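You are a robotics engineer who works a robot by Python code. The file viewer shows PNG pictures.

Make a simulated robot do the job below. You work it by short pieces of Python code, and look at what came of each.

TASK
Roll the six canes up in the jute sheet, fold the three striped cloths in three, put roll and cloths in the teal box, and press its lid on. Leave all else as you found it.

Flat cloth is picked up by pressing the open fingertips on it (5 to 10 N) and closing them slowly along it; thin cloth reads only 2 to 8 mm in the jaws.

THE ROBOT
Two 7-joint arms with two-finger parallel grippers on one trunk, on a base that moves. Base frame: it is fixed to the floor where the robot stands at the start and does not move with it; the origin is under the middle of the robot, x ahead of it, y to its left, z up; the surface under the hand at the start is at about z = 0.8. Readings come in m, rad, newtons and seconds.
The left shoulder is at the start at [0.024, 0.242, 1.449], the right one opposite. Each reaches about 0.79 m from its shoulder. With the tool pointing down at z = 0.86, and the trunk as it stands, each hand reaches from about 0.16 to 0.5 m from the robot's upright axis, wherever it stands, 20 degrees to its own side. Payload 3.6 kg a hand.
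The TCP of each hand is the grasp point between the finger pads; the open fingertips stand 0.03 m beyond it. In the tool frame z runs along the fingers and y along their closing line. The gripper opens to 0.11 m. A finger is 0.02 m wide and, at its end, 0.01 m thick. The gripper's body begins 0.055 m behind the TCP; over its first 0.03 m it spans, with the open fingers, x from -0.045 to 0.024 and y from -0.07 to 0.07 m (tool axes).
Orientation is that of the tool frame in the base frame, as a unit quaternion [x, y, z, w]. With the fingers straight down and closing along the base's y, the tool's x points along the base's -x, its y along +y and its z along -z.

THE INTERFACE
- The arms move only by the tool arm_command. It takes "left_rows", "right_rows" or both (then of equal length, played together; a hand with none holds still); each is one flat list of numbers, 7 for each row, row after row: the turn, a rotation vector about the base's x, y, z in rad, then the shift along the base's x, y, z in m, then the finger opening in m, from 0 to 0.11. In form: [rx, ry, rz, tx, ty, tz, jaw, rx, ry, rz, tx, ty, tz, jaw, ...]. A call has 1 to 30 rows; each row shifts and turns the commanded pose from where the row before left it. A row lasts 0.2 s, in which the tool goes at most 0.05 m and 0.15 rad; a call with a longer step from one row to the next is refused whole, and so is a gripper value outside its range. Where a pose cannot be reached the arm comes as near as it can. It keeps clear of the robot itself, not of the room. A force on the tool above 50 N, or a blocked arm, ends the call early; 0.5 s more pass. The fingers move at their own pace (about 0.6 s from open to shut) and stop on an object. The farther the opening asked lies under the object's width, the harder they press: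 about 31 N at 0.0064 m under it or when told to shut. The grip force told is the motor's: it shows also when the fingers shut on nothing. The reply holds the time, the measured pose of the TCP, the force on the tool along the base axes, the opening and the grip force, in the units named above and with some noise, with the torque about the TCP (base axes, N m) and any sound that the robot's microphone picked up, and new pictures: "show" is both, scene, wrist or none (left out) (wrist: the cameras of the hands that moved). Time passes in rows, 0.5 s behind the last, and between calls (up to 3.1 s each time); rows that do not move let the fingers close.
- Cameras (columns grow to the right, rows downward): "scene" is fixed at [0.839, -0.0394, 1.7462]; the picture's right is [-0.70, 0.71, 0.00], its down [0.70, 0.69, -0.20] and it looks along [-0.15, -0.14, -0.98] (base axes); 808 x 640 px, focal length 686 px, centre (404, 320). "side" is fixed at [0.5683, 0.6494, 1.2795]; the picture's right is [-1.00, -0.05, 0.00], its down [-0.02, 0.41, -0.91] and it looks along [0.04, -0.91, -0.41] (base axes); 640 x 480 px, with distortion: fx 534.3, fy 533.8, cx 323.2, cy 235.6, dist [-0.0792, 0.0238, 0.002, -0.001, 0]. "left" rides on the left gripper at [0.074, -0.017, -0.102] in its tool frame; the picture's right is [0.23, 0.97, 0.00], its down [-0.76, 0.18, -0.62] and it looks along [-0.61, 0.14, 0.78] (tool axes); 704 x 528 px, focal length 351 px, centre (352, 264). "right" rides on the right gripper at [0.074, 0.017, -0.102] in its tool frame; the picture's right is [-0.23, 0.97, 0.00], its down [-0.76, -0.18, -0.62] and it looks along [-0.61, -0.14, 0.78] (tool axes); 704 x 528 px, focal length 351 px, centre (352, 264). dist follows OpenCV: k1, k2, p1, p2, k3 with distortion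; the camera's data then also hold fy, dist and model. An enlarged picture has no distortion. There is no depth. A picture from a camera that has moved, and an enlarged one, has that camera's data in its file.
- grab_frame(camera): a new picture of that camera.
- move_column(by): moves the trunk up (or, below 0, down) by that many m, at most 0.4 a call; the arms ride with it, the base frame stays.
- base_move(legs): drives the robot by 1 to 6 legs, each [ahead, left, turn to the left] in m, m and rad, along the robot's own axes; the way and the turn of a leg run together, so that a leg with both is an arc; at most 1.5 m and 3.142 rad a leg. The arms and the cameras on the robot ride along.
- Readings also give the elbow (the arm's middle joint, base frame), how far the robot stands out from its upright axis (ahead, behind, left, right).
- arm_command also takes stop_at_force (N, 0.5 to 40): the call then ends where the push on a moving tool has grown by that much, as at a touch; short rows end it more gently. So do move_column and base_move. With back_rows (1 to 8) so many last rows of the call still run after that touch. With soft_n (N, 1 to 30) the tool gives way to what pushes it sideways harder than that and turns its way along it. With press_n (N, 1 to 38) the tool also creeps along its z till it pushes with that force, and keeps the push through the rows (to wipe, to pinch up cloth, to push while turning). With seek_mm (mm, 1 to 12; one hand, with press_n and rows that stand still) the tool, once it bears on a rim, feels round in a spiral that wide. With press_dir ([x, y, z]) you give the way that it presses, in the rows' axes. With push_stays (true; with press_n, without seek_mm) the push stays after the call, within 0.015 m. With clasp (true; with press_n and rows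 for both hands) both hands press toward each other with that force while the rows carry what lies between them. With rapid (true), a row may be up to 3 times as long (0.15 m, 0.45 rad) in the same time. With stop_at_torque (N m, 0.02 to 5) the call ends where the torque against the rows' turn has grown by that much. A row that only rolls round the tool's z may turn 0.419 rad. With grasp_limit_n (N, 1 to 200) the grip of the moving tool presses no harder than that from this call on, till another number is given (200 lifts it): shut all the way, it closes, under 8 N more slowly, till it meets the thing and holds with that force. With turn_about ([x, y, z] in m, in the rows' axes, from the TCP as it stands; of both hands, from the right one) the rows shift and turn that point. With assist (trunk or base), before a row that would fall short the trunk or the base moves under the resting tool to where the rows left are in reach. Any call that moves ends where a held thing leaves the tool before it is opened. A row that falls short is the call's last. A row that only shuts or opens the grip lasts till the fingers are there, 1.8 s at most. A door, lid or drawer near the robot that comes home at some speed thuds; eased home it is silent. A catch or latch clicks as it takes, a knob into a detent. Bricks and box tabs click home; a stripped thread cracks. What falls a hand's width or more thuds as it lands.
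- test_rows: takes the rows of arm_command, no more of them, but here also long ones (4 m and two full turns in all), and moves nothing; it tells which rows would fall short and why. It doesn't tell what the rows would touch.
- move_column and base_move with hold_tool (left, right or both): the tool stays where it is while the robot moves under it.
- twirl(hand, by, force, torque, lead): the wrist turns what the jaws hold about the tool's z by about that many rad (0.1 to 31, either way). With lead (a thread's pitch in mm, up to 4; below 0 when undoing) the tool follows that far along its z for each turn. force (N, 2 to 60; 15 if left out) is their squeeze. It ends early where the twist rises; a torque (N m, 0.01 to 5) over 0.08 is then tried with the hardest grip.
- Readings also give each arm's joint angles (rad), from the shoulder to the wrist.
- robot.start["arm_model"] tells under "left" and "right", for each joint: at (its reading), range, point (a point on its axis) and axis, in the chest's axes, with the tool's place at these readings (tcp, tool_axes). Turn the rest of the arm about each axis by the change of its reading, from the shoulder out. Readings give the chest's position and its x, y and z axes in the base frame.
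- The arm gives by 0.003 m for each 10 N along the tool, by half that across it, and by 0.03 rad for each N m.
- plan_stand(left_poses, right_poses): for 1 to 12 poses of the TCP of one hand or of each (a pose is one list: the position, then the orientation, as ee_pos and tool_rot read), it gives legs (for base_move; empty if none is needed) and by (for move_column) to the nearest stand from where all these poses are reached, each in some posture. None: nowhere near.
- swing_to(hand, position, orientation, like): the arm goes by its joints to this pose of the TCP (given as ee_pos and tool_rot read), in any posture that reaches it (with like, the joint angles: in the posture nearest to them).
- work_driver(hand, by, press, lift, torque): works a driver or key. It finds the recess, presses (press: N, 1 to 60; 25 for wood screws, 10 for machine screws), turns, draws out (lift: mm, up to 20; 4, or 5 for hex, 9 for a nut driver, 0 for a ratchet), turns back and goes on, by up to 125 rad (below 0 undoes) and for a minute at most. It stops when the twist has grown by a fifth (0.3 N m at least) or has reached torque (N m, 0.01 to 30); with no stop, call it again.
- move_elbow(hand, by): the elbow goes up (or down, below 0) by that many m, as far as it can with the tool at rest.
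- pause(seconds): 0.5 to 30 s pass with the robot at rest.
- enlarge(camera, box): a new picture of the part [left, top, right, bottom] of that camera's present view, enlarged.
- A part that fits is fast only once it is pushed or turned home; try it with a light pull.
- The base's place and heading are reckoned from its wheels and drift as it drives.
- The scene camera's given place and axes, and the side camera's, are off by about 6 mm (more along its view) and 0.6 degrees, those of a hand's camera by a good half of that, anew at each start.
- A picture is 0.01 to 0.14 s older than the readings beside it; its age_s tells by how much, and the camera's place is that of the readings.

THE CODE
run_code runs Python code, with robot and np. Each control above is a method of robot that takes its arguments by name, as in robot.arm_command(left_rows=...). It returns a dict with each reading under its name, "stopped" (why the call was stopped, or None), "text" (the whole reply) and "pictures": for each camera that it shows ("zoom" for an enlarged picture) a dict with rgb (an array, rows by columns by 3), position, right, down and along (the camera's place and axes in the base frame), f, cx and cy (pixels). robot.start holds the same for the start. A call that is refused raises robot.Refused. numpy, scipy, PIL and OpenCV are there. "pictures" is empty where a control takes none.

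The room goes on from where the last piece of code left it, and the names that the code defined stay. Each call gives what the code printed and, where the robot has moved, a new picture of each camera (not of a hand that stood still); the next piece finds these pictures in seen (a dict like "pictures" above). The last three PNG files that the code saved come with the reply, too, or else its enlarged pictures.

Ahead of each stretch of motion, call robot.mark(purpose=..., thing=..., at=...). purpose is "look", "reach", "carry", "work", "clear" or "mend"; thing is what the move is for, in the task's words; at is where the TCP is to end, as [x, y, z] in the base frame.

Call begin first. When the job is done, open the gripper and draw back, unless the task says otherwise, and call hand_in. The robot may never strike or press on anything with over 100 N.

Request:
begin()

```text
The code runs in /workdir/runs/start0.
time: 0.0
left_ee_pos: [0.3326, 0.0927, 1.0574]
left_tool_rot: [0.003, 1.0, 0.002, -0.003]
left_wrist_force: [0.0, 0.0, 0.0]
left_torque: [0.0, 0.0, 0.0]
left_width: 0.11
left_finger_force: 0.3
left_joint angles: [0.773, 0.485, -1.297, 1.895, 1.539, -2.023, 1.951]
left_elbow: [0.2301, 0.3621, 1.2459]
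right_ee_pos: [0.3887, -0.2842, 0.9644]
right_tool_rot: [-0.001, 1.0, 0.002, 0.004]
right_wrist_force: [0.0, 0.0, 0.0]
right_torque: [0.0, 0.0, 0.0]
right_width: 0.11
right_finger_force: 0.0
right_joint angles: [0.185, -0.108, 0.26, 1.555, 2.295, 2.079, 2.178]
right_elbow: [0.106, -0.2149, 1.148]
trunk travel left (down, up): [-0.563, 0.2]
robot x, y, heading: [-0.0035, -0.0022, 0.001]
stands out: [0.44, 0.27, 0.43, 0.36]
chest position: [0.0049, -0.0001, 1.4495]
chest axes: [[0.9999, 0.0, -0.0127], [0.0, 1.0, 0.0], [0.0127, 0.0, 0.9999]]
at 0 s; pictures: scene, right, left, side
```

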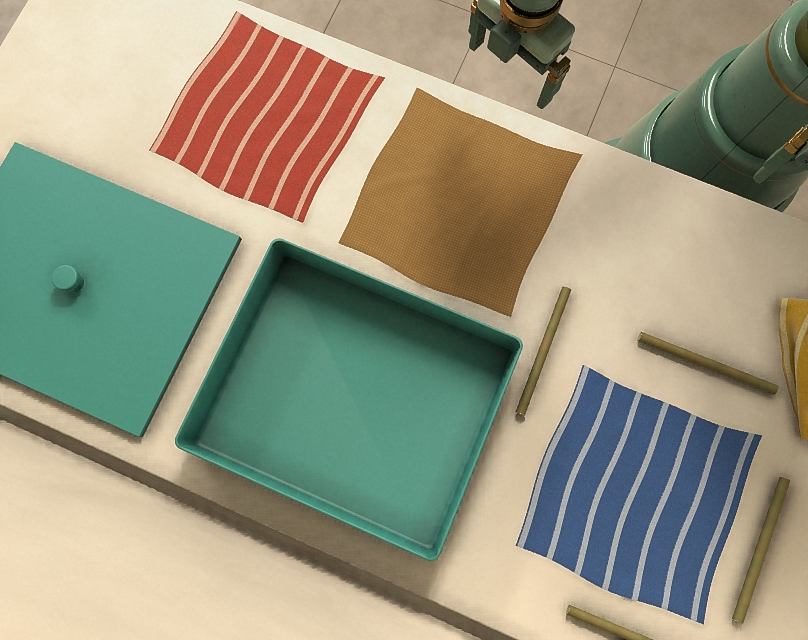

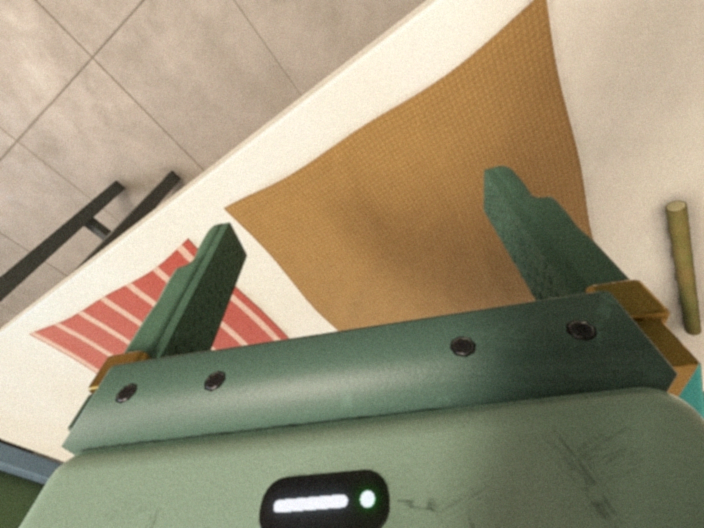

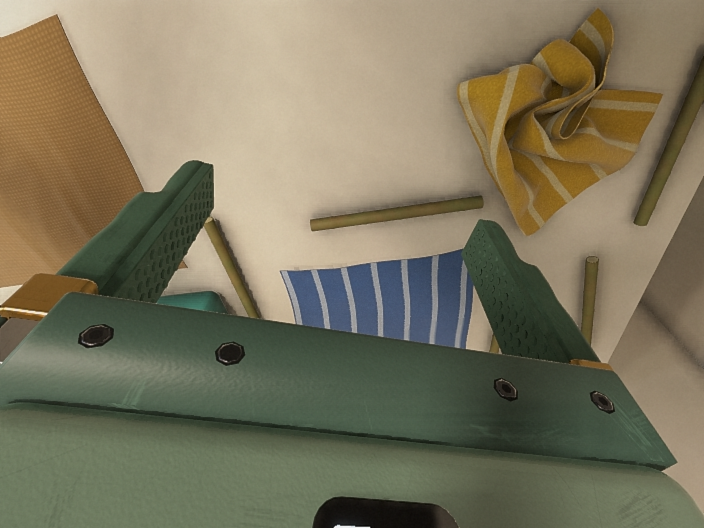

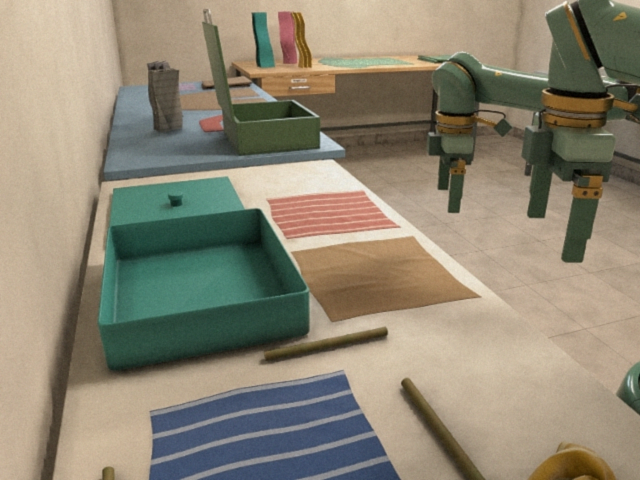

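```python
import numpy as np, cv2, json
from PIL import Image
from scipy.spatial.transform import Rotation as Rot
S=robot.start
print(S.keys())
for k,v in S['pictures'].items():
    print(k,{a:(b if a!='rgb' else b.shape) for a,b in v.items()})
print(json.dumps(S['arm_model'],default=lambda o:np.asarray(o).tolist())[:3000])
print([m for m in dir(robot) if not m.startswith('_')])
```

```text
dict_keys(['stopped', 'text', 'time', 'left_ee_pos', 'left_tool_rot', 'left_wrist_force', 'left_torque', 'left_width', 'left_finger_force', 'left_joint angles', 'left_elbow', 'right_ee_pos', 'right_tool_rot', 'right_wrist_force', 'right_torque', 'right_width', 'right_finger_force', 'right_joint angles', 'right_elbow', 'trunk travel left (down, up)', 'robot x, y, heading', 'stands out', 'chest position', 'chest axes', 'pictures', 'arm_model'])
scene {'position': array([ 0.839 , -0.0394,  1.7462]), 'right': array([-0.7001,  0.714 ,  0.    ]), 'down': array([ 0.699 ,  0.6854, -0.2039]), 'along': array([-0.1456, -0.1428, -0.979 ]), 'f': 686.4, 'cx': 404.0, 'cy': 320.0, 'age_s': 0.083, 'rgb': (640, 808, 3)}
right {'position': array([ 0.3143, -0.2678,  1.0657]), 'right': array([0.2255, 0.9742, 0.0067]), 'down': array([ 0.7557, -0.1792,  0.6299]), 'along': array([ 0.6149, -0.137 , -0.7766]), 'f': 351.4, 'cx': 352.0, 'cy': 264.0, 'age_s': 0.091, 'rgb': (528, 704, 3)}
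left {'position': array([0.2586, 0.0756, 1.1604]), 'right': array([-0.2226,  0.9749,  0.0043]), 'down': array([0.7656, 0.1722, 0.6198]), 'along': array([ 0.6035,  0.1413, -0.7847]), 'f': 351.4, 'cx': 352.0, 'cy': 264.0, 'age_s': 0.076, 'rgb': (528, 704, 3)}
side {'position': array([0.5683, 0.6494, 1.2795]), 'right': array([-0.9989, -0.0471,  0.    ]), 'down': array([-0.0194,  0.4115, -0.9112]), 'along': array([ 0.0429, -0.9102, -0.412 ]), 'f': 534.3, 'cx': 323.2, 'cy': 235.6, 'fy': 533.8, 'dist': array([-0.0792,  0.0238,  0.002 , -0.001 ,  0.    ]), 'model': 'radial', 'age_s': 0.099, 'rgb': (480, 640, 3)}
{"left": {"at": [0.77388, 0.4852, -1.29643, 1.8949, 1.53868, -2.02336, 1.95075], "range": [[-1.15192, 2.96706], [-0.40143, 2.56563], [-2.56563, 2.56563], [0.03491, 2.51327], [-2.86234, 2.86234], [-2.86234, 2.86234], [-3.00197, 3.00197]], "point": [[0.0195, 0.1737, 0.0003], [0.0195, 0.2417, 0.0003], [0.0774, 0.2854, -0.0589], [0.2273, 0.3624, -0.2009], [0.2753, 0.2793, -0.2125], [0.331, 0.0922, -0.1975], [0.3313, 0.0923, -0.2525]], "axis": [[0.0, -1.0, 0.0], [0.7149, 0.0, 0.6992], [-0.6185, -0.4664, 0.6324], [-0.5998, -0.2397, -0.7634], [-0.2842, 0.9557, -0.0768], [-0.8062, 0.3234, 0.4955], [-0.0071, -0.0031, 1.0]], "slides": [false, false, false, false, false, false, false], "tcp": [0.3323, 0.0928, -0.3875], "tool_axes": [[-1.0, 0.0047, -0.0071], [0.0047, 1.0, 0.0031], [0.0071, 0.0031, -1.0]]}, "right": {"at": [0.18466, -0.10821, 0.25918, 1.55491, 2.29458, 2.07921, 2.17765], "range": [[-1.15192, 2.96706], [-0.40143, 2.56563], [-2.56563, 2.56563], [0.03491, 2.51327], [-2.86234, 2.86234], [-2.86234, 2.86234], [-3.00197, 3.00197]], "point": [[0.0195, -0.1737, 0.0003], [0.0195, -0.2417, 0.0003], [0.0366, -0.2316, -0.0912], [0.1044, -0.2155, -0.3002], [0.1976, -0.2355, -0.3164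], [0.3852, -0.2851, -0.2899], [0.3864, -0.2848, -0.3449]], "axis": [[0.0, -1.0, 0.0], [-0.9829, 0.0, -0.1839], [0.1828, 0.1079, -0.9772], [-0.2327, -0.961, -0.1497], [0.958, -0.2531, 0.1351], [0.7214, 0.4971, -0.4821], [0.0223, 0.0043, -0.9997]], "slides": [false, false, false, false, false, false, false], "tcp": [0.3894, -0.2843, -0.4798], "tool_axes": [[-0.9998, -0.0017, -0.0223], [-0.0017, 1.0, 0.0043], [0.0223, 0.0043, -0.9997]]}}
['Refused', 'start']
at 0 s; pictures: none, as the robot has not moved
```

```python
def ray(c,u,v):
    fx=c['f']; fy=c.get('fy',fx)
    if 'dist' in c and c['dist'] is not None and np.any(c['dist']):
        K=np.array([[fx,0,c['cx']],[0,fy,c['cy']],[0,0,1.]])
        x,y=cv2.undistortPoints(np.array([[[u,v]]],float),K,np.array(c['dist'],float))[0,0]
    else: x,y=(u-c['cx'])/fx,(v-c['cy'])/fy
    d=np.array(c['along'])+x*np.array(c['right'])+y*np.array(c['down'])
    return np.array(c['position'],float),d/np.linalg.norm(d)
def bp(c,u,v,z):
    o,d=ray(c,u,v); return o+d*(z-o[2])/d[2]
def proj(c,P):
    P=np.asarray(P,float); Q=P-np.array(c['position'])
    zz=Q@np.array(c['along']); x=Q@np.array(c['right'])/zz; y=Q@np.array(c['down'])/zz
    if 'dist' in c and c['dist'] is not None and np.any(c['dist']):
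        k1,k2,p1,p2,k3=c['dist']; r2=x*x+y*y; g=1+k1*r2+k2*r2**2+k3*r2**3
        x,y=x*g+2*p1*x*y+p2*(r2+2*x*x), y*g+p1*(r2+2*y*y)+2*p2*x*y
    u=c['cx']+c['f']*x; v=c['cy']+c.get('fy',c['f'])*y
    u=np.where(zz>0.01,u,-1e4); v=np.where(zz>0.01,v,-1e4)
    return np.stack([u,v],-1)
def tri(*obs):
    A=np.zeros((3,3));b=np.zeros(3);L=[]
    for c,u,v in obs:
        o,d=ray(c,u,v);M=np.eye(3)-np.outer(d,d);A+=M;b+=M@o;L.append((o,M))
    p=np.linalg.solve(A,b); return p,[round(float(np.linalg.norm(M@(p-o))),4) for o,M in L]
def ortho(c,z,x0,x1,y0,y1,res=0.001,name=None,grid=0.05,pts=None):
    # picture: up = +x, left = +y
    xs=np.arange(x1,x0,-res); ys=np.arange(y1,y0,-res)
    X,Y=np.meshgrid(xs,ys,indexing='ij')
    uv=proj(c,np.stack([X,Y,np.full_like(X,z)],-1)).astype(np.float32)
    im=cv2.remap(np.ascontiguousarray(c['rgb']),uv[...,0],uv[...,1],cv2.INTER_CUBIC)
    if grid:
        ov=im.copy()
        for x in np.arange(np.ceil(x0/grid)*grid,x1,grid):
            r=int(round((x1-x)/res)); cv2.line(ov,(0,r),(im.shape[1],r),(255,255,255),1)
        for y in np.arange(np.ceil(y0/grid)*grid,y1,grid):
            q=int(round((y1-y)/res)); cv2.line(ov,(q,0),(q,im.shape[0]),(255,255,255),1)
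        im=cv2.addWeighted(im,0.7,ov,0.3,0)
        for x in np.arange(np.ceil(x0/grid)*grid,x1,grid):
            r=int(round((x1-x)/res)); cv2.putText(im,'%.2f'%x,(2,r-2),0,0.38,(0,0,255),1)
        for y in np.arange(np.ceil(y0/grid)*grid,y1,grid):
            q=int(round((y1-y)/res)); cv2.putText(im,'%.2f'%y,(q-14,10),0,0.35,(0,0,255),1)
    if pts is not None:
        for p in pts: cv2.circle(im,(int(round((y1-p[1])/res)),int(round((x1-p[0])/res))),3,(255,0,255),1)
    if name: Image.fromarray(im).save(name)
    return im
P0=S['pictures']
ortho(P0['scene'],0.8,0.1,1.0,-0.95,0.55,0.00125,'o1.png')
ortho(P0['left'],0.8,0.1,1.0,-0.5,0.6,0.001,'o2.png')
sc,sd,lc,rc=P0['scene'],P0['side'],P0['left'],P0['right']
print('jute',tri((sc,582,154),(sd,481,297),(lc,57,14),(rc,546,-3)))
print(tri((sc,416,88),(sd,414,237),(rc,225,208)))
print('blue',tri((sc,583,365),(sd,343,371),(lc,280,270)))
print('red',tri((sc,385,78),(sd,400,227),(rc,190,239)))
print('box',tri((sc,521,342),(sd,308,291)),tri((sc,436,558),(sd,101,326)),tri((sc,177,442),(sd,110,226)),tri((sc,276,240),(sd,260,209)))
print('knob',tri((sc,64,277),(sd,175,196)))
```

```text
jute (array([ 0.33687836, -0.1588322 ,  0.80447587]), [0.0055, 0.0053, 0.0072, 0.012])
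(array([ 0.43004931, -0.40722921,  0.80544329]), [0.0063, 0.0088, 0.0071])
blue (array([0.56886684, 0.04706716, 0.7979204 ]), [0.0021, 0.0008, 0.0026])
red (array([ 0.4534299 , -0.451454  ,  0.80793143]), [0.0056, 0.0053, 0.0058])
box (array([ 0.6241762 , -0.03880802,  0.87668217]), [0.0008, 0.0008]) (array([0.8935152 , 0.06744059, 0.87653699]), [0.0015, 0.0015]) (array([ 1.01863989, -0.25847262,  0.88044326]), [0.0004, 0.0004]) (array([ 0.74858936, -0.36389807,  0.87732202]), [0.0027, 0.0027])
knob (array([ 0.98637031, -0.54815694,  0.8355541 ]), [0.001, 0.001])
at 0 s; pictures: o1.png, o2.png
```

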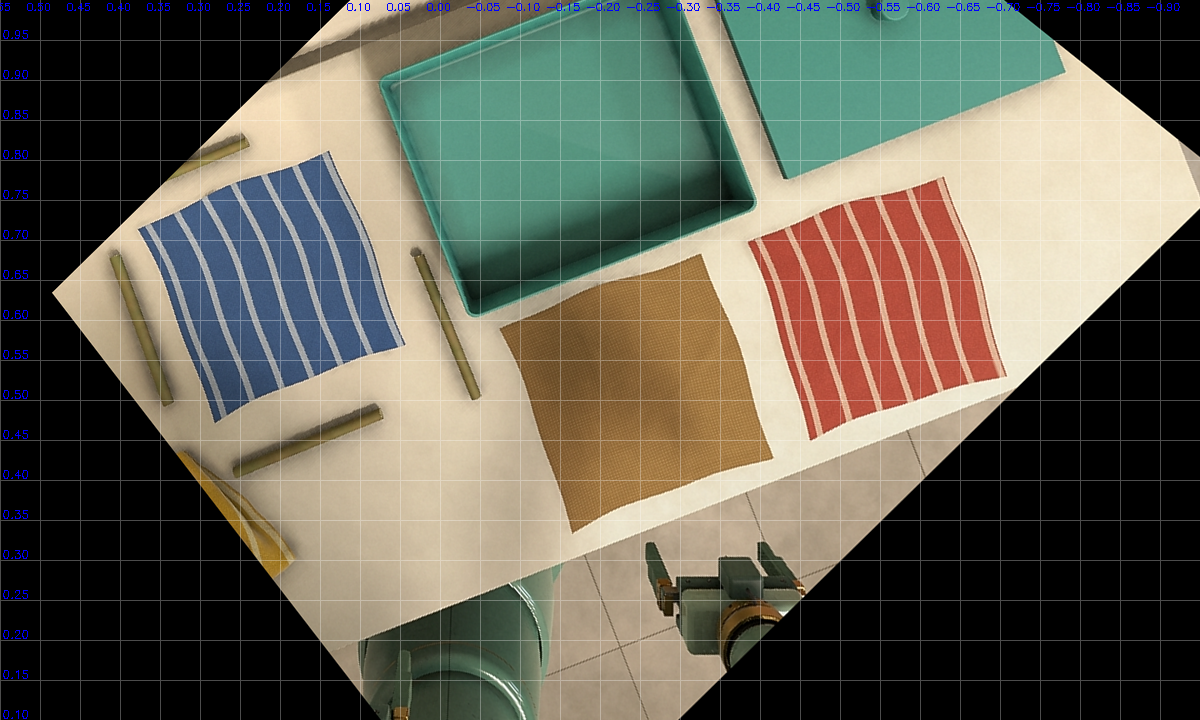

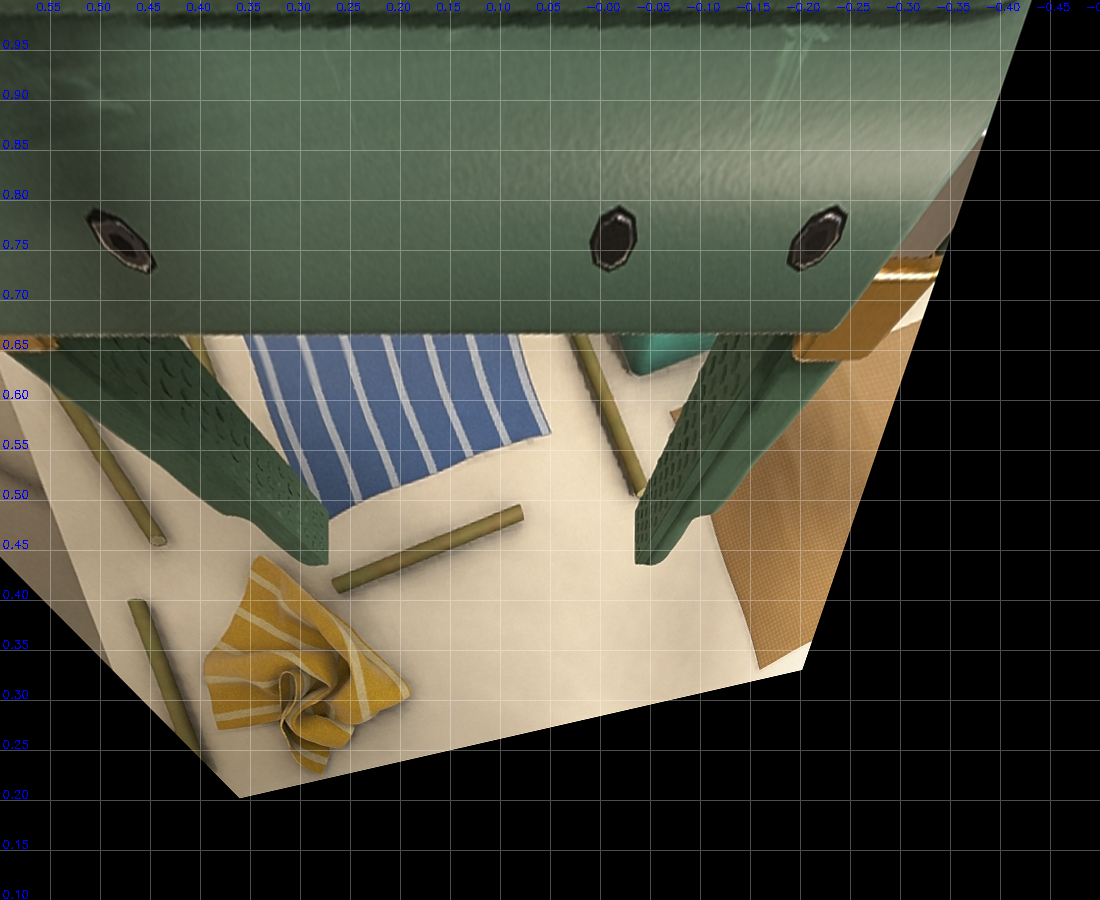

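```python
def zoom(cam,box,name):
    r=robot.enlarge(camera=cam,box=box); c=r['pictures']['zoom']; Image.fromarray(c['rgb']).save(name); return c
zy=zoom('left',[440,0,704,250],'z1.png')
zl=zoom('side',[80,160,330,380],'z2.png')
zb=zoom('scene',[0,130,330,480],'z3.png')
print({a:(b if a!='rgb' else b.shape) for a,b in zy.items()})
```

```text
{'position': array([0.2586, 0.0756, 1.1604]), 'right': array([-0.2226,  0.9749,  0.0043]), 'down': array([0.7656, 0.1722, 0.6198]), 'along': array([ 0.6035,  0.1413, -0.7847]), 'f': 742.2, 'cx': -39.4, 'cy': 557.6, 'age_s': 0.076, 'rgb': (528, 704, 3)}
at 0 s; pictures: z1.png, z2.png, z3.png
```

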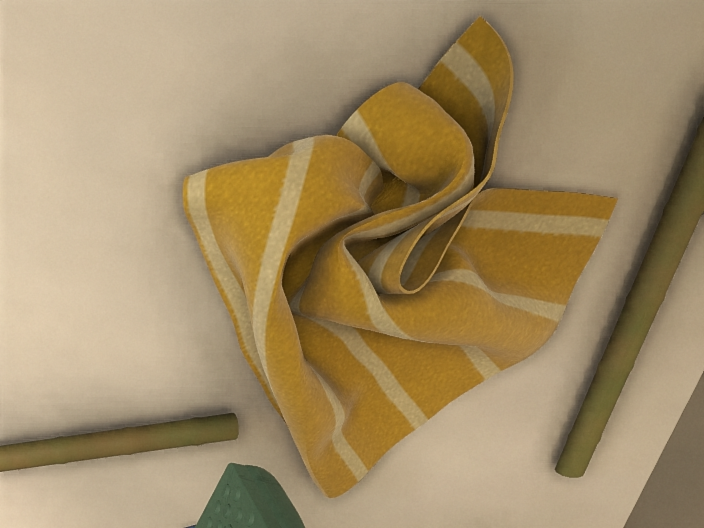

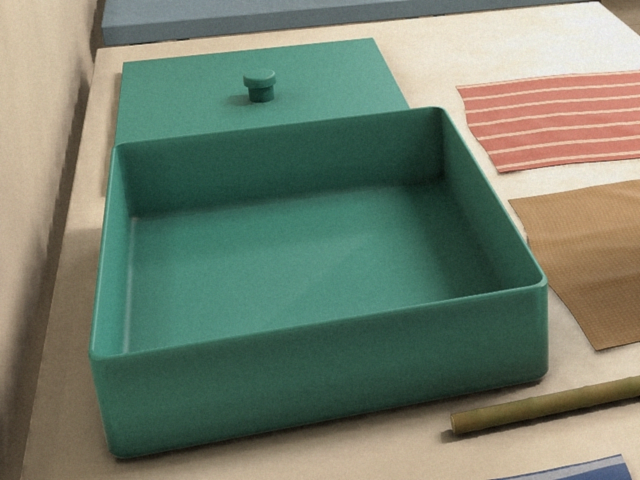

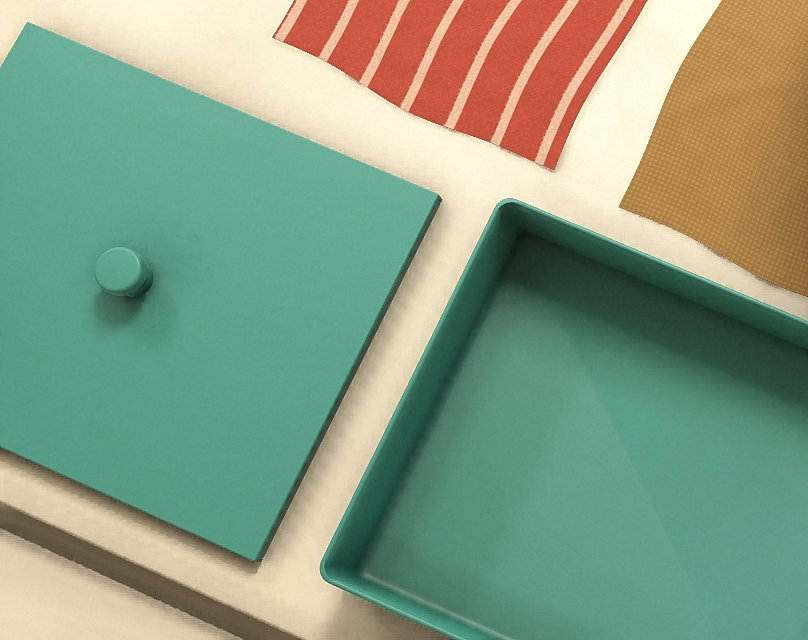

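```python
e1=bp(sc,300,45,0.8); e2=bp(sc,780,209,0.8)
TH=np.radians(21.1)
Rt=Rot.from_euler('z',TH).as_matrix()   # table -> base
def B(a,b,z): return Rt@np.array([a,b,z],float)
def T(p): return Rt.T@np.asarray(p,float)
def tcam(c):
    d=dict(c)
    for k in ('position','right','down','along'): d[k]=Rt.T@np.array(c[k])
    return d
def otab(c,z,a0,a1,b0,b1,res=0.001,name=None,grid=0.05,pts=None): return ortho(tcam(c),z,a0,a1,b0,b1,res,name,grid,pts)
i1=otab(sc,0.8,0.15,1.0,-1.15,0.4,0.00125,'o1.png')
i2=otab(lc,0.8,0.15,0.85,-0.4,0.45,0.001,'o2.png')
i3=otab(sd,0.8,0.15,1.0,-1.15,0.4,0.00125,'o3.png')
for n,o in dict(b1=((sc,521,342),(sd,308,291)),b2=((sc,436,558),(sd,101,326)),b3=((sc,177,442),(sd,110,226)),b4=((sc,276,240),(sd,260,209)),knob=((sc,64,277),(sd,175,196))).items():
    print(n,T(tri(*o)[0]).round(3))
```

```text
b1 [ 0.568 -0.261  0.877]
b2 [ 0.858 -0.259  0.877]
b3 [ 0.857 -0.608  0.88 ]
b4 [ 0.567 -0.609  0.877]
knob [ 0.723 -0.866  0.836]
at 0 s; pictures: o1.png, o2.png, o3.png
```

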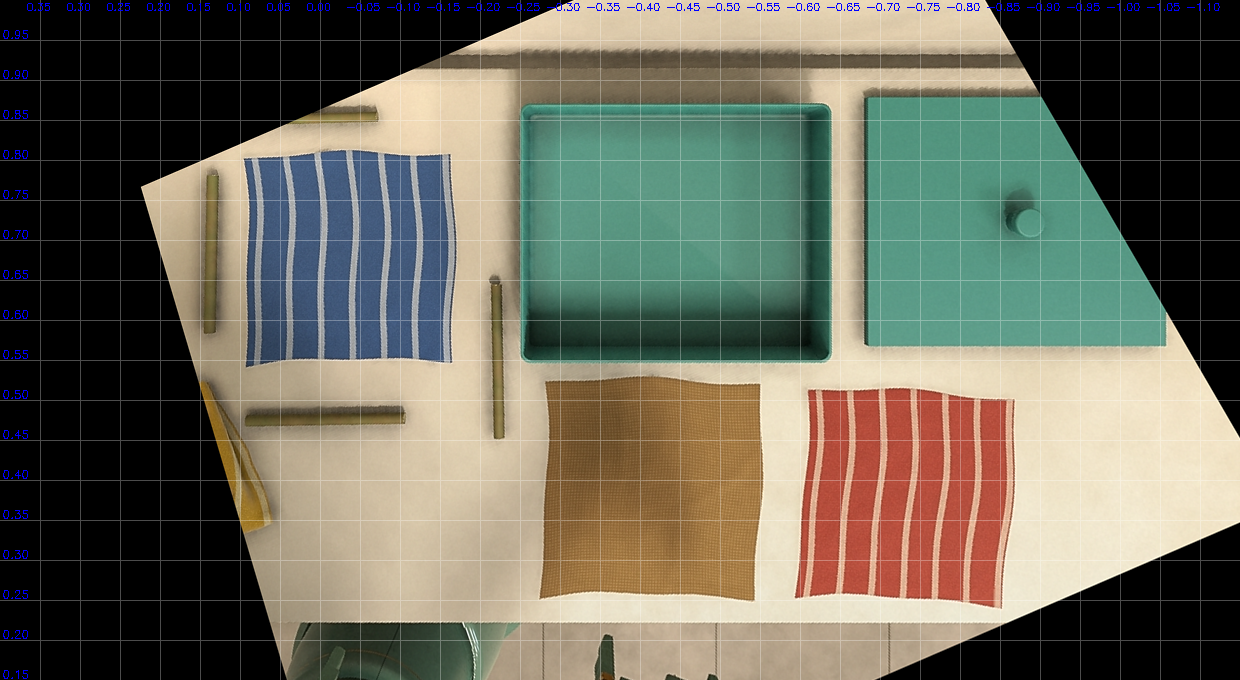

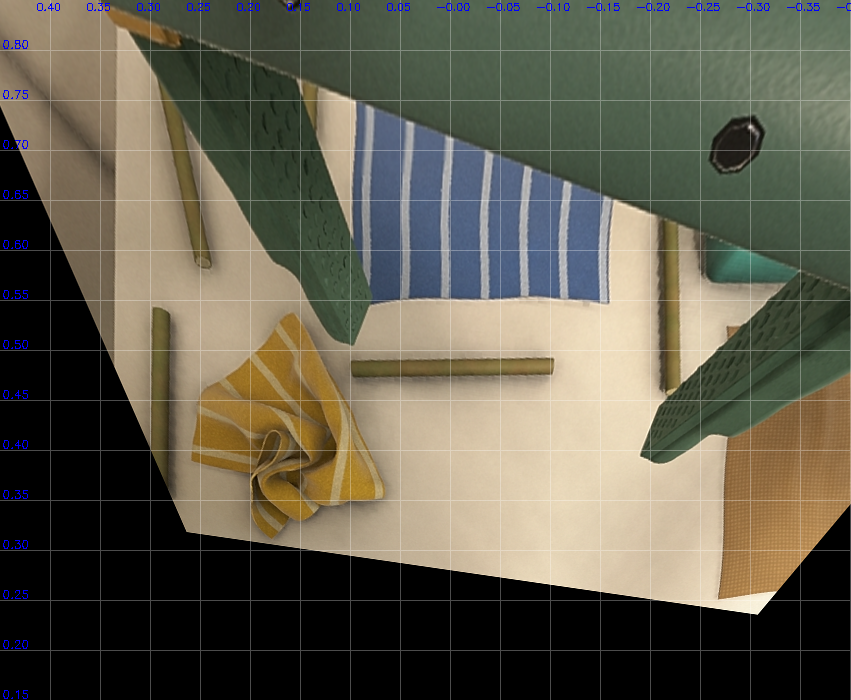

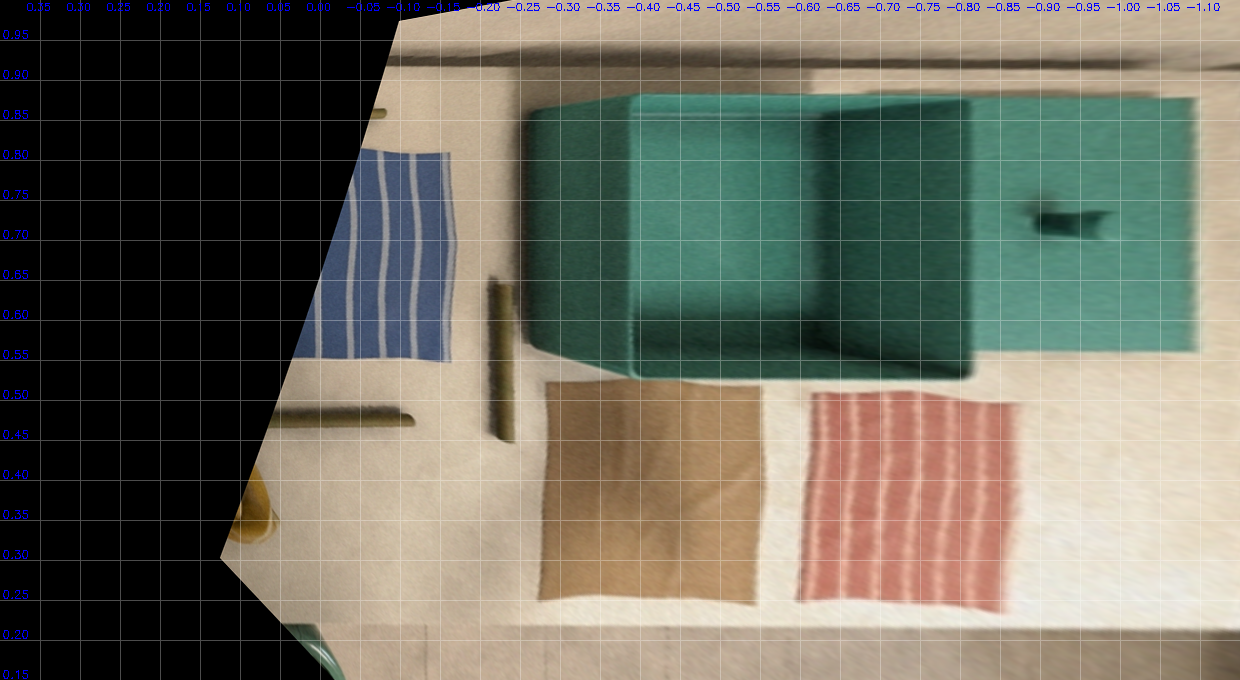

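```python
R0=Rot.from_quat([0,1,0,0])
RT=Rot.from_matrix(Rt)
def ori(yaw=0,pitch=0,roll=0):
    # table frame: yaw about z first (0: closing along b, camera on robot side); then pitch (+: fingers point away, +a); roll (+: fingers point to +b)
    return RT*Rot.from_euler('x',roll,degrees=True)*Rot.from_euler('y',-pitch,degrees=True)*Rot.from_euler('z',yaw,degrees=True)*R0
def pose(a,b,z,*o): return list(B(a,b,z))+list(ori(*o).as_quat())
print(ori(0,30,0).apply([0,0,1])@Rt, ori(0,0,30).apply([0,0,1])@Rt, ori(90).apply([1,0,0])@Rt)
def ps(l=None,r=None):
    kw={}
    if l: kw['left_poses']=l
    if r: kw['right_poses']=r
    o=robot.plan_stand(**kw); return o['text']
for a in (0.55,0.65,0.75,0.855):
    print(a,ps([pose(a,0.03,0.83,-90)]))
print(ps([pose(0.855,0.03,0.83,-90,30)]))
print(ps([pose(0.68,0.265,0.83,10),pose(0.44,0.288,0.83),pose(0.685,0.137,0.83),pose(0.34,-0.415,0.84,-90)]))
```

```text
[ 5.00000000e-01  1.18282052e-17 -8.66025404e-01] [ 6.55496259e-21  5.00000000e-01 -8.66025404e-01] [-1.42122366e-16 -1.00000000e+00  0.00000000e+00]
0.55 legs: []
by: -0.3
0.65 legs: []
by: -0.4
0.75 legs: [[0.15, -0.075, 0.0]]
by: -0.3
0.855 legs: [[0.15, -0.075, 0.0], [0.0, 0.0, -0.524]]
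by: -0.3
legs: [[0.15, -0.075, 0.0], [0.0, 0.0, -0.262]]
by: -0.3
legs: [[0.0, 0.0, -0.524]]
by: -0.4
at 0 s; pictures: scene, side
```

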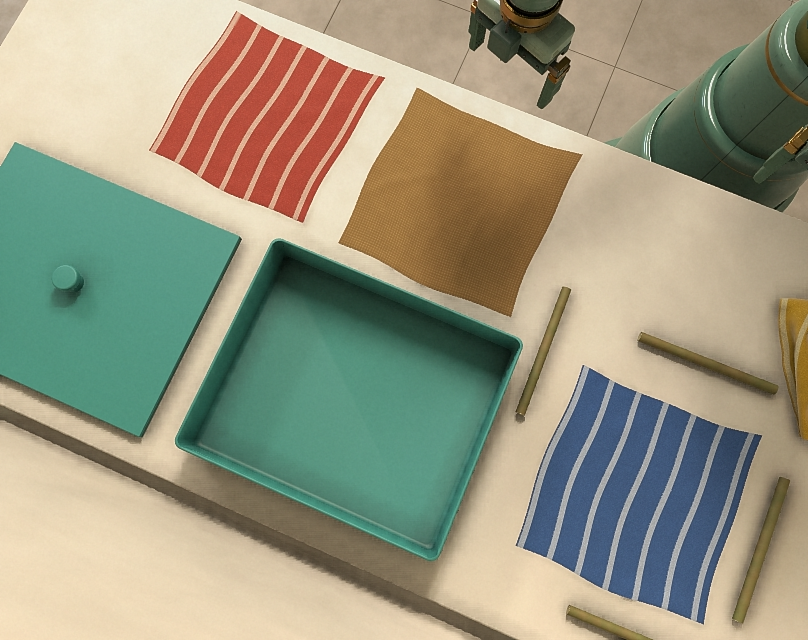

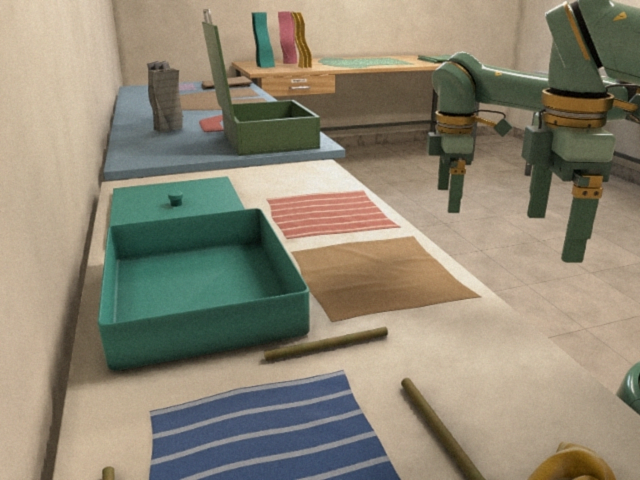

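```python
from scipy.optimize import least_squares
AM=S['arm_model']
def rodr(ax,t):
    K=np.array([[0,-ax[2],ax[1]],[ax[2],0,-ax[0]],[-ax[1],ax[0],0]]); return np.eye(3)+np.sin(t)*K+(1-np.cos(t))*K@K
def fk(h,q,full=False):
    m=AM[h]; R=np.eye(3); t=np.zeros(3); pts=[]; axs=[]
    for i in range(7):
        ax=np.array(m['axis'][i]);ax=ax/np.linalg.norm(ax); p=np.array(m['point'][i])
        pts.append(R@p+t); axs.append(R@ax)
        Ri=rodr(ax,q[i]-m['at'][i]); t=t+R@(p-Ri@p); R=R@Ri
    P=R@np.array(m['tcp'])+t; Rm=R@np.array(m['tool_axes']).T
    return (P,Rm,np.array(pts),np.array(axs)) if full else (P,Rm)
for h in ('left','right'):
    P,Rm,pts,axs=fk(h,np.zeros(7),True); print(h,P.round(3));print(Rm.round(2));print(pts.round(3));print(axs.round(2))
import time
t=time.time()
for x in (0.5,0.55,0.6,0.65,0.7,0.75,0.8):
    o=robot.plan_stand(left_poses=[[x,0.24,0.83,0,1,0,0]]); print(x,o['text'].replace('\n',' '))
print(time.time()-t)
```

```text
left [ 0.02   0.242 -0.79 ]
[[-1. -0.  0.]
 [-0.  1.  0.]
 [-0.  0. -1.]]
[[ 0.02   0.174  0.   ]
 [ 0.02   0.242  0.   ]
 [ 0.02   0.242 -0.093]
 [ 0.049  0.242 -0.312]
 [ 0.02   0.242 -0.404]
 [ 0.02   0.242 -0.6  ]
 [ 0.02   0.242 -0.655]]
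[[ 0.   -1.    0.  ]
 [ 1.    0.    0.  ]
 [-0.   -0.    1.  ]
 [ 0.   -1.   -0.  ]
 [-0.   -0.    1.  ]
 [-0.   -0.87  0.5 ]
 [-0.   -0.    1.  ]]
right [ 0.02  -0.242 -0.79 ]
[[-1. -0.  0.]
 [-0.  1. -0.]
 [-0. -0. -1.]]
[[ 0.02  -0.174  0.   ]
 [ 0.02  -0.242  0.   ]
 [ 0.02  -0.242 -0.093]
 [ 0.049 -0.242 -0.312]
 [ 0.02  -0.242 -0.404]
 [ 0.02  -0.242 -0.6  ]
 [ 0.02  -0.242 -0.655]]
[[ 0.   -1.    0.  ]
 [-1.    0.   -0.  ]
 [ 0.   -0.   -1.  ]
 [ 0.   -1.    0.  ]
 [ 0.   -0.   -1.  ]
 [ 0.   -0.87 -0.5 ]
 [ 0.   -0.   -1.  ]]
0.5 legs: [] by: -0.3
0.55 legs: [] by: -0.3
0.6 legs: [] by: -0.4
0.65 legs: [] by: -0.5
0.7 legs: [[0.15, -0.075, 0.0]] by: -0.3
0.75 legs: [[0.15, -0.075, 0.0], [0.0, 0.0, -0.262]] by: -0.3
0.8 legs: [[0.15, -0.075, 0.0], [0.0, 0.0, -0.524]] by: -0.3
3.1394875049591064
at 0 s; pictures: scene, side
```

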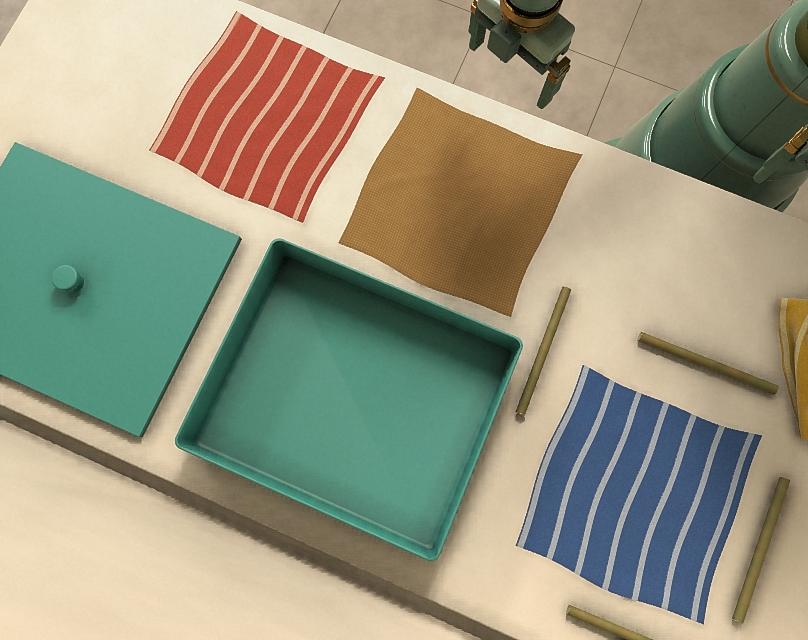

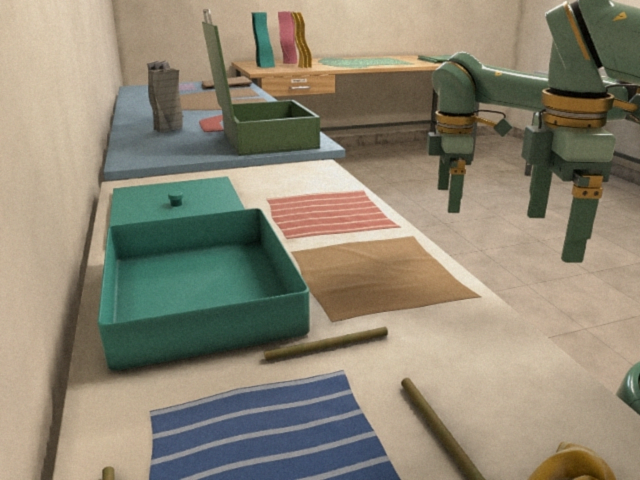

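```python
z1=zoom('scene',[570,0,808,230],'z1.png')
z2=zoom('side',[400,40,640,280],'z2.png')
z3=zoom('side',[480,320,640,480],'z3.png')
```

```text
at 0 s; pictures: z1.png, z2.png, z3.png
```

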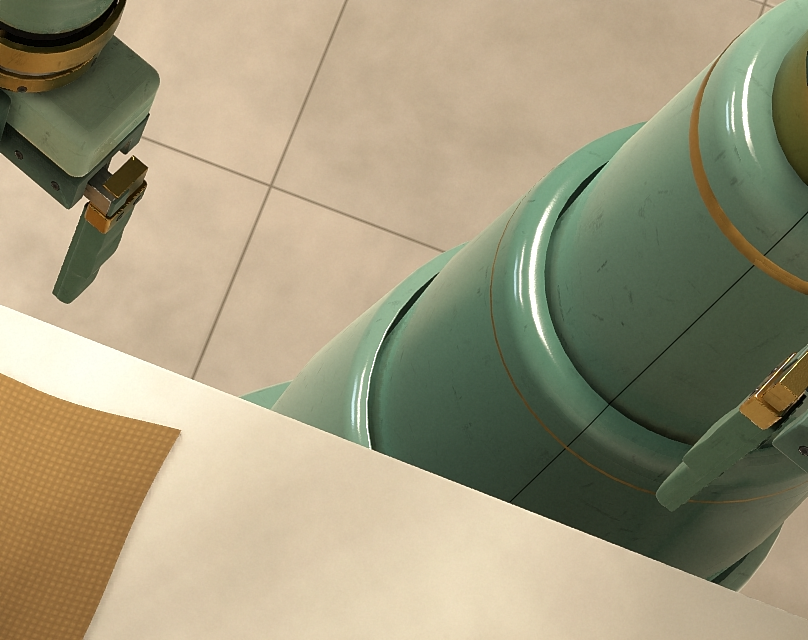

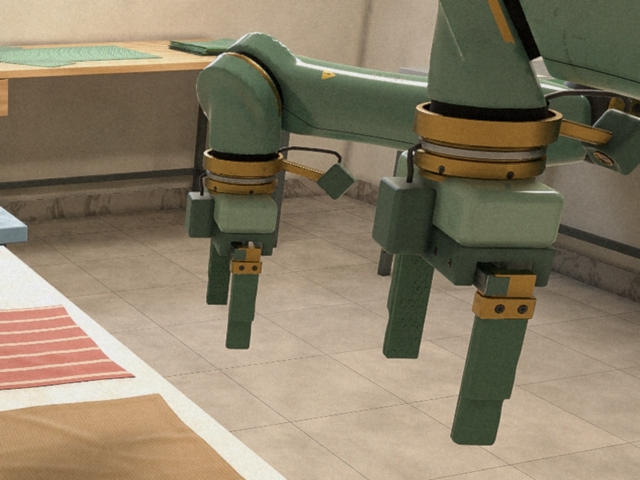

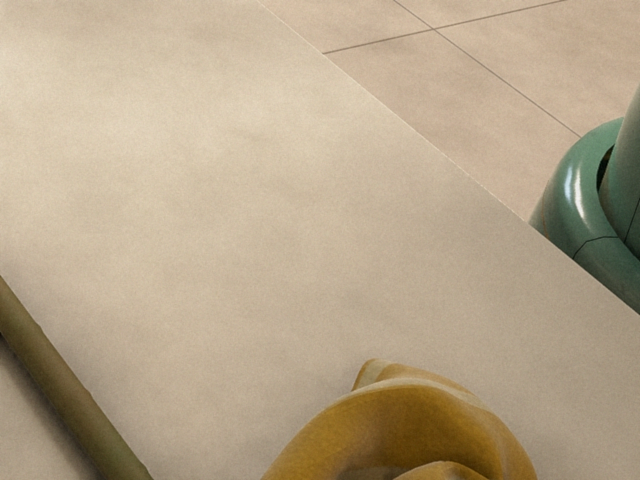

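```python
def tori(yaw=0,pitch=0,roll=0):
    return Rot.from_euler('x',roll,degrees=True)*Rot.from_euler('y',-pitch,degrees=True)*Rot.from_euler('z',yaw,degrees=True)*R0
def ltori(yaw=0,along=0,across=0):
    # yaw about z, then tilt in the hand's own frame: along = about closing line (+ fingers lean away from the camera side), across = about tool x (+ fingers point toward tool +y)
    return Rot.from_euler('z',yaw,degrees=True)*Rot.from_euler('y',-along,degrees=True)*Rot.from_euler('x',across,degrees=True)*R0
LIM={h:np.array(AM[h]['range']) for h in ('left','right')}
def ik(h,P,Rm,q0,n=60,marg=0.05):
    q=np.array(q0,float); lo=LIM[h][:,0]+marg; hi=LIM[h][:,1]-marg; lo[3]=0.3
    for it in range(n):
        p,r,pts,axs=fk(h,q,True)
        e=np.r_[P-p,0.3*Rot.from_matrix(Rm@r.T).as_rotvec()]
        if np.linalg.norm(e)<2e-4: break
        J=np.r_[np.cross(axs,p-pts).T,0.3*axs.T]
        for k in range(2):
            dq=J.T@np.linalg.solve(J@J.T+1e-4*np.eye(6),e)
            bad=((q<=lo+1e-6)&(dq<0))|((q>=hi-1e-6)&(dq>0))
            if not bad.any(): break
            J[:,bad]=0
        m=np.abs(dq).max()
        if m>0.25: dq*=0.25/m
        q=np.clip(q+dq,lo,hi)
    return q,np.linalg.norm(e),pts[3]
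def ikT(h,st,p,R,q0):
    Rc=Rot.from_euler('z',st[2],degrees=True).as_matrix(); o=np.array([st[0],st[1],st[3]])+Rc@np.array([0.005,0,0])
    q,e,el=ik(h,Rc.T@(np.array(p)-o),Rc.T@R.as_matrix(),q0); return q,e,Rc@el+o
def chain(h,st,wps,q0,verbose=True):
    q=np.array(q0); out=[]
    Rc=Rot.from_euler('z',st[2],degrees=True).as_matrix(); o=np.array([st[0],st[1],st[3]])+Rc@np.array([0.005,0,0])
    p,r=fk(h,q); p=Rc@p+o; r=Rot.from_matrix(Rc@r)
    for n,P,R in wps:
        dv=(R*r.inv()).as_rotvec(); em=0
        for s in np.linspace(0,1,7)[1:]:
            q,e,el=ikT(h,st,p+(np.array(P)-p)*s,Rot.from_rotvec(dv*s)*r,q)
        p=np.array(P);r=R; out.append(e)
        if verbose: print(n,round(e,4),q.round(2),el.round(2))
    return out
ql=S['left_joint angles']; qr=S['right_joint angles']
zt=0.832
def wl(al): return [('c6',(0.44,0.288,zt),ltori(0,al)),('jute',(0.42,-0.415,zt),ltori(-90,al)),('c5',(0.68,0.265,zt),ltori(11,al)),('jute',(0.42,-0.415,zt),ltori(-90,al)),('c3',(0.685,0.137,zt),ltori(0,al)),('c4',(0.855,0.03,zt),ltori(-90,10,12))]
for st in [(0.05,-0.1,-21,1.15),(0.05,-0.1,-35,1.12),(0.05,-0.15,-35,1.12),(0.06,-0.1,-45,1.12)]:
    print(st); chain('left',st,wl(20),ql)
    chain('right',st,[('c1',(0.55,-0.218,zt),ltori(0,15)),('jute',(0.42,-0.415,zt),ltori(90,15)),('c2',(0.48,-0.003,zt),ltori(90,25))],qr)
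```

```text
(0.05, -0.1, -21, 1.15)
c6 0.0 [ 0.38  1.96 -1.28  2.26  0.87 -0.61  1.5 ] [0.24 0.41 1.24]
jute 0.0 [ 1.   -0.23 -1.15  1.02  1.32 -1.59  0.35] [ 0.36 -0.07  1.  ]
c5 0.0 [ 0.57  1.19 -0.66  1.4   1.44 -1.4   1.08] [0.35 0.35 1.05]
jute 0.0001 [ 0.99 -0.24 -1.14  1.02  1.31 -1.6   0.35] [ 0.36 -0.07  1.  ]
c3 0.0 [ 0.69  0.97 -0.71  1.49  1.36 -1.58  1.17] [0.38 0.3  1.02]
c4 0.0609 [ 1.23  0.37 -0.67  0.3   1.25 -1.34 -1.01] [0.46 0.1  1.07]
c1 0.0 [ 0.74 -0.35 -0.54  1.08  2.55  1.99  2.77] [ 0.23 -0.3   0.96]
jute 0.0 [ 0.61  0.24 -0.4   1.54  2.81  2.62  0.66] [ 0.15 -0.47  0.92]
c2 0.0862 [ 0.49 -0.35 -0.82  1.46  2.81  2.15  1.5 ] [ 0.17 -0.27  0.91]
(0.05, -0.1, -35, 1.12)
c6 0.0 [ 0.49  2.28 -1.71  2.35  0.36 -0.34  1.86] [0.28 0.34 1.28]
jute 0.1833 [-1.1   2.52  0.86  2.07  1.68 -0.61  0.61] [0.5  0.08 1.22]
c5 0.0001 [-0.12  1.91 -0.68  1.63  1.76 -0.62  1.05] [0.41 0.31 1.2 ]
jute 0.1833 [-1.1   2.52  0.86  2.07  1.68 -0.61  0.61] [0.5  0.08 1.22]
c3 0.0 [-0.58  1.73  0.1   1.75  1.55 -1.    1.3 ] [0.43 0.3  1.15]
c4 0.0697 [-1.1   2.37  0.16  1.1   2.81 -0.69 -1.09] [0.51 0.14 1.2 ]
c1 0.0486 [ 0.83 -0.35 -0.88  1.16  2.81  1.98  2.87] [ 0.19 -0.33  0.94]
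jute 0.0 [ 0.84 -0.01 -0.55  1.24  2.81  2.57  0.6 ] [ 0.14 -0.44  0.93]
c2 0.1512 [ 0.34 -0.35 -0.9   1.59  2.81  2.11  1.37] [ 0.13 -0.29  0.88]
(0.05, -0.15, -35, 1.12)
c6 0.0 [ 0.53  2.31 -1.8   2.21  0.31 -0.14  1.76] [0.27 0.3  1.28]
jute 0.1431 [-1.1   2.52  0.83  2.1   1.64 -0.62  0.65] [0.5  0.03 1.22]
c5 0.0002 [-0.08  1.92 -0.82  1.52  2.   -0.53  0.73] [0.4  0.26 1.21]
jute 0.1431 [-1.1   2.52  0.83  2.1   1.64 -0.62  0.65] [0.5  0.03 1.22]
c3 0.0 [-0.2   1.79 -0.39  1.71  1.62 -0.82  1.12] [0.42 0.26 1.17]
c4 0.0124 [ 1.19  0.71 -0.45  0.3   1.28 -1.52 -1.08] [0.51 0.06 1.05]
c1 0.0709 [ 0.79 -0.35 -0.99  1.25  2.81  1.99  2.95] [ 0.18 -0.38  0.93]
jute 0.0 [ 0.8  -0.06 -0.62  1.32  2.81  2.58  0.71] [ 0.15 -0.47  0.92]
c2 0.1794 [ 0.28 -0.35 -1.01  1.61  2.81  1.99  1.51] [ 0.12 -0.33  0.87]
(0.06, -0.1, -45, 1.12)
c6 0.0 [ 0.65  2.44 -2.09  2.34 -0.19 -0.25  2.25] [0.3  0.31 1.29]
jute 0.1257 [-1.1   2.52  0.79  2.05  1.61 -0.64  0.8 ] [ 0.54 -0.    1.22]
c5 0.0 [-0.87  0.87  1.04  1.74  1.47 -1.65  1.04] [0.34 0.33 0.99]
jute 0.0 [ 0.78  0.22 -0.85  1.64  1.37 -2.01  0.82] [ 0.44 -0.08  0.91]
c3 0.0 [-0.74  1.02  0.76  1.9   1.45 -1.66  1.24] [0.39 0.31 1.  ]
c4 0.0001 [ 0.8   0.98 -0.34  0.78  1.51 -1.66 -0.75] [0.53 0.13 1.01]
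c1 0.0914 [ 0.74 -0.35 -1.02  1.32  2.81  1.97  2.87] [ 0.14 -0.34  0.92]
jute 0.0 [ 0.91 -0.21 -0.58  1.02  2.81  2.46  0.55] [ 0.14 -0.41  0.95]
c2 0.1773 [ 0.24 -0.35 -1.05  1.63  2.81  2.06  1.34] [ 0.09 -0.28  0.86]
at 0 s; pictures: none, as the robot has not moved
```

```python
zc=zoom('scene',[480,270,800,450],'z1.png')
otab(zc,0.8075,0.42,0.68,-0.26,0.12,0.0004,'o1.png',grid=0.02)
def overlay(c,pts,name=None,r=3):
    im=c['rgb'].copy()
    for u,v in proj(c,np.array(pts)): cv2.circle(im,(int(round(u)),int(round(v))),r,(255,0,255),1)
    if name: Image.fromarray(im).save(name)
    return im
def tips(s,h):
    R=Rot.from_quat(s[h+'_tool_rot']);p=np.array(s[h+'_ee_pos']);w=s[h+'_width']/2
    return [p+R.apply([x,y*(w+t),0.03]) for x in(-0.01,0.01) for y in(-1,1) for t in (0,0.01)]
a=zoom('left',[160,130,560,330],'t.png'); A=overlay(a,tips(S,'left'))
a=zoom('right',[160,130,560,330],'t.png'); Bi=overlay(a,tips(S,'right'))
Image.fromarray(np.vstack([A,Bi])).save('z2.png')
import os; os.remove('t.png')
```

```text
at 0 s; pictures: z1.png, o1.png, z2.png
```

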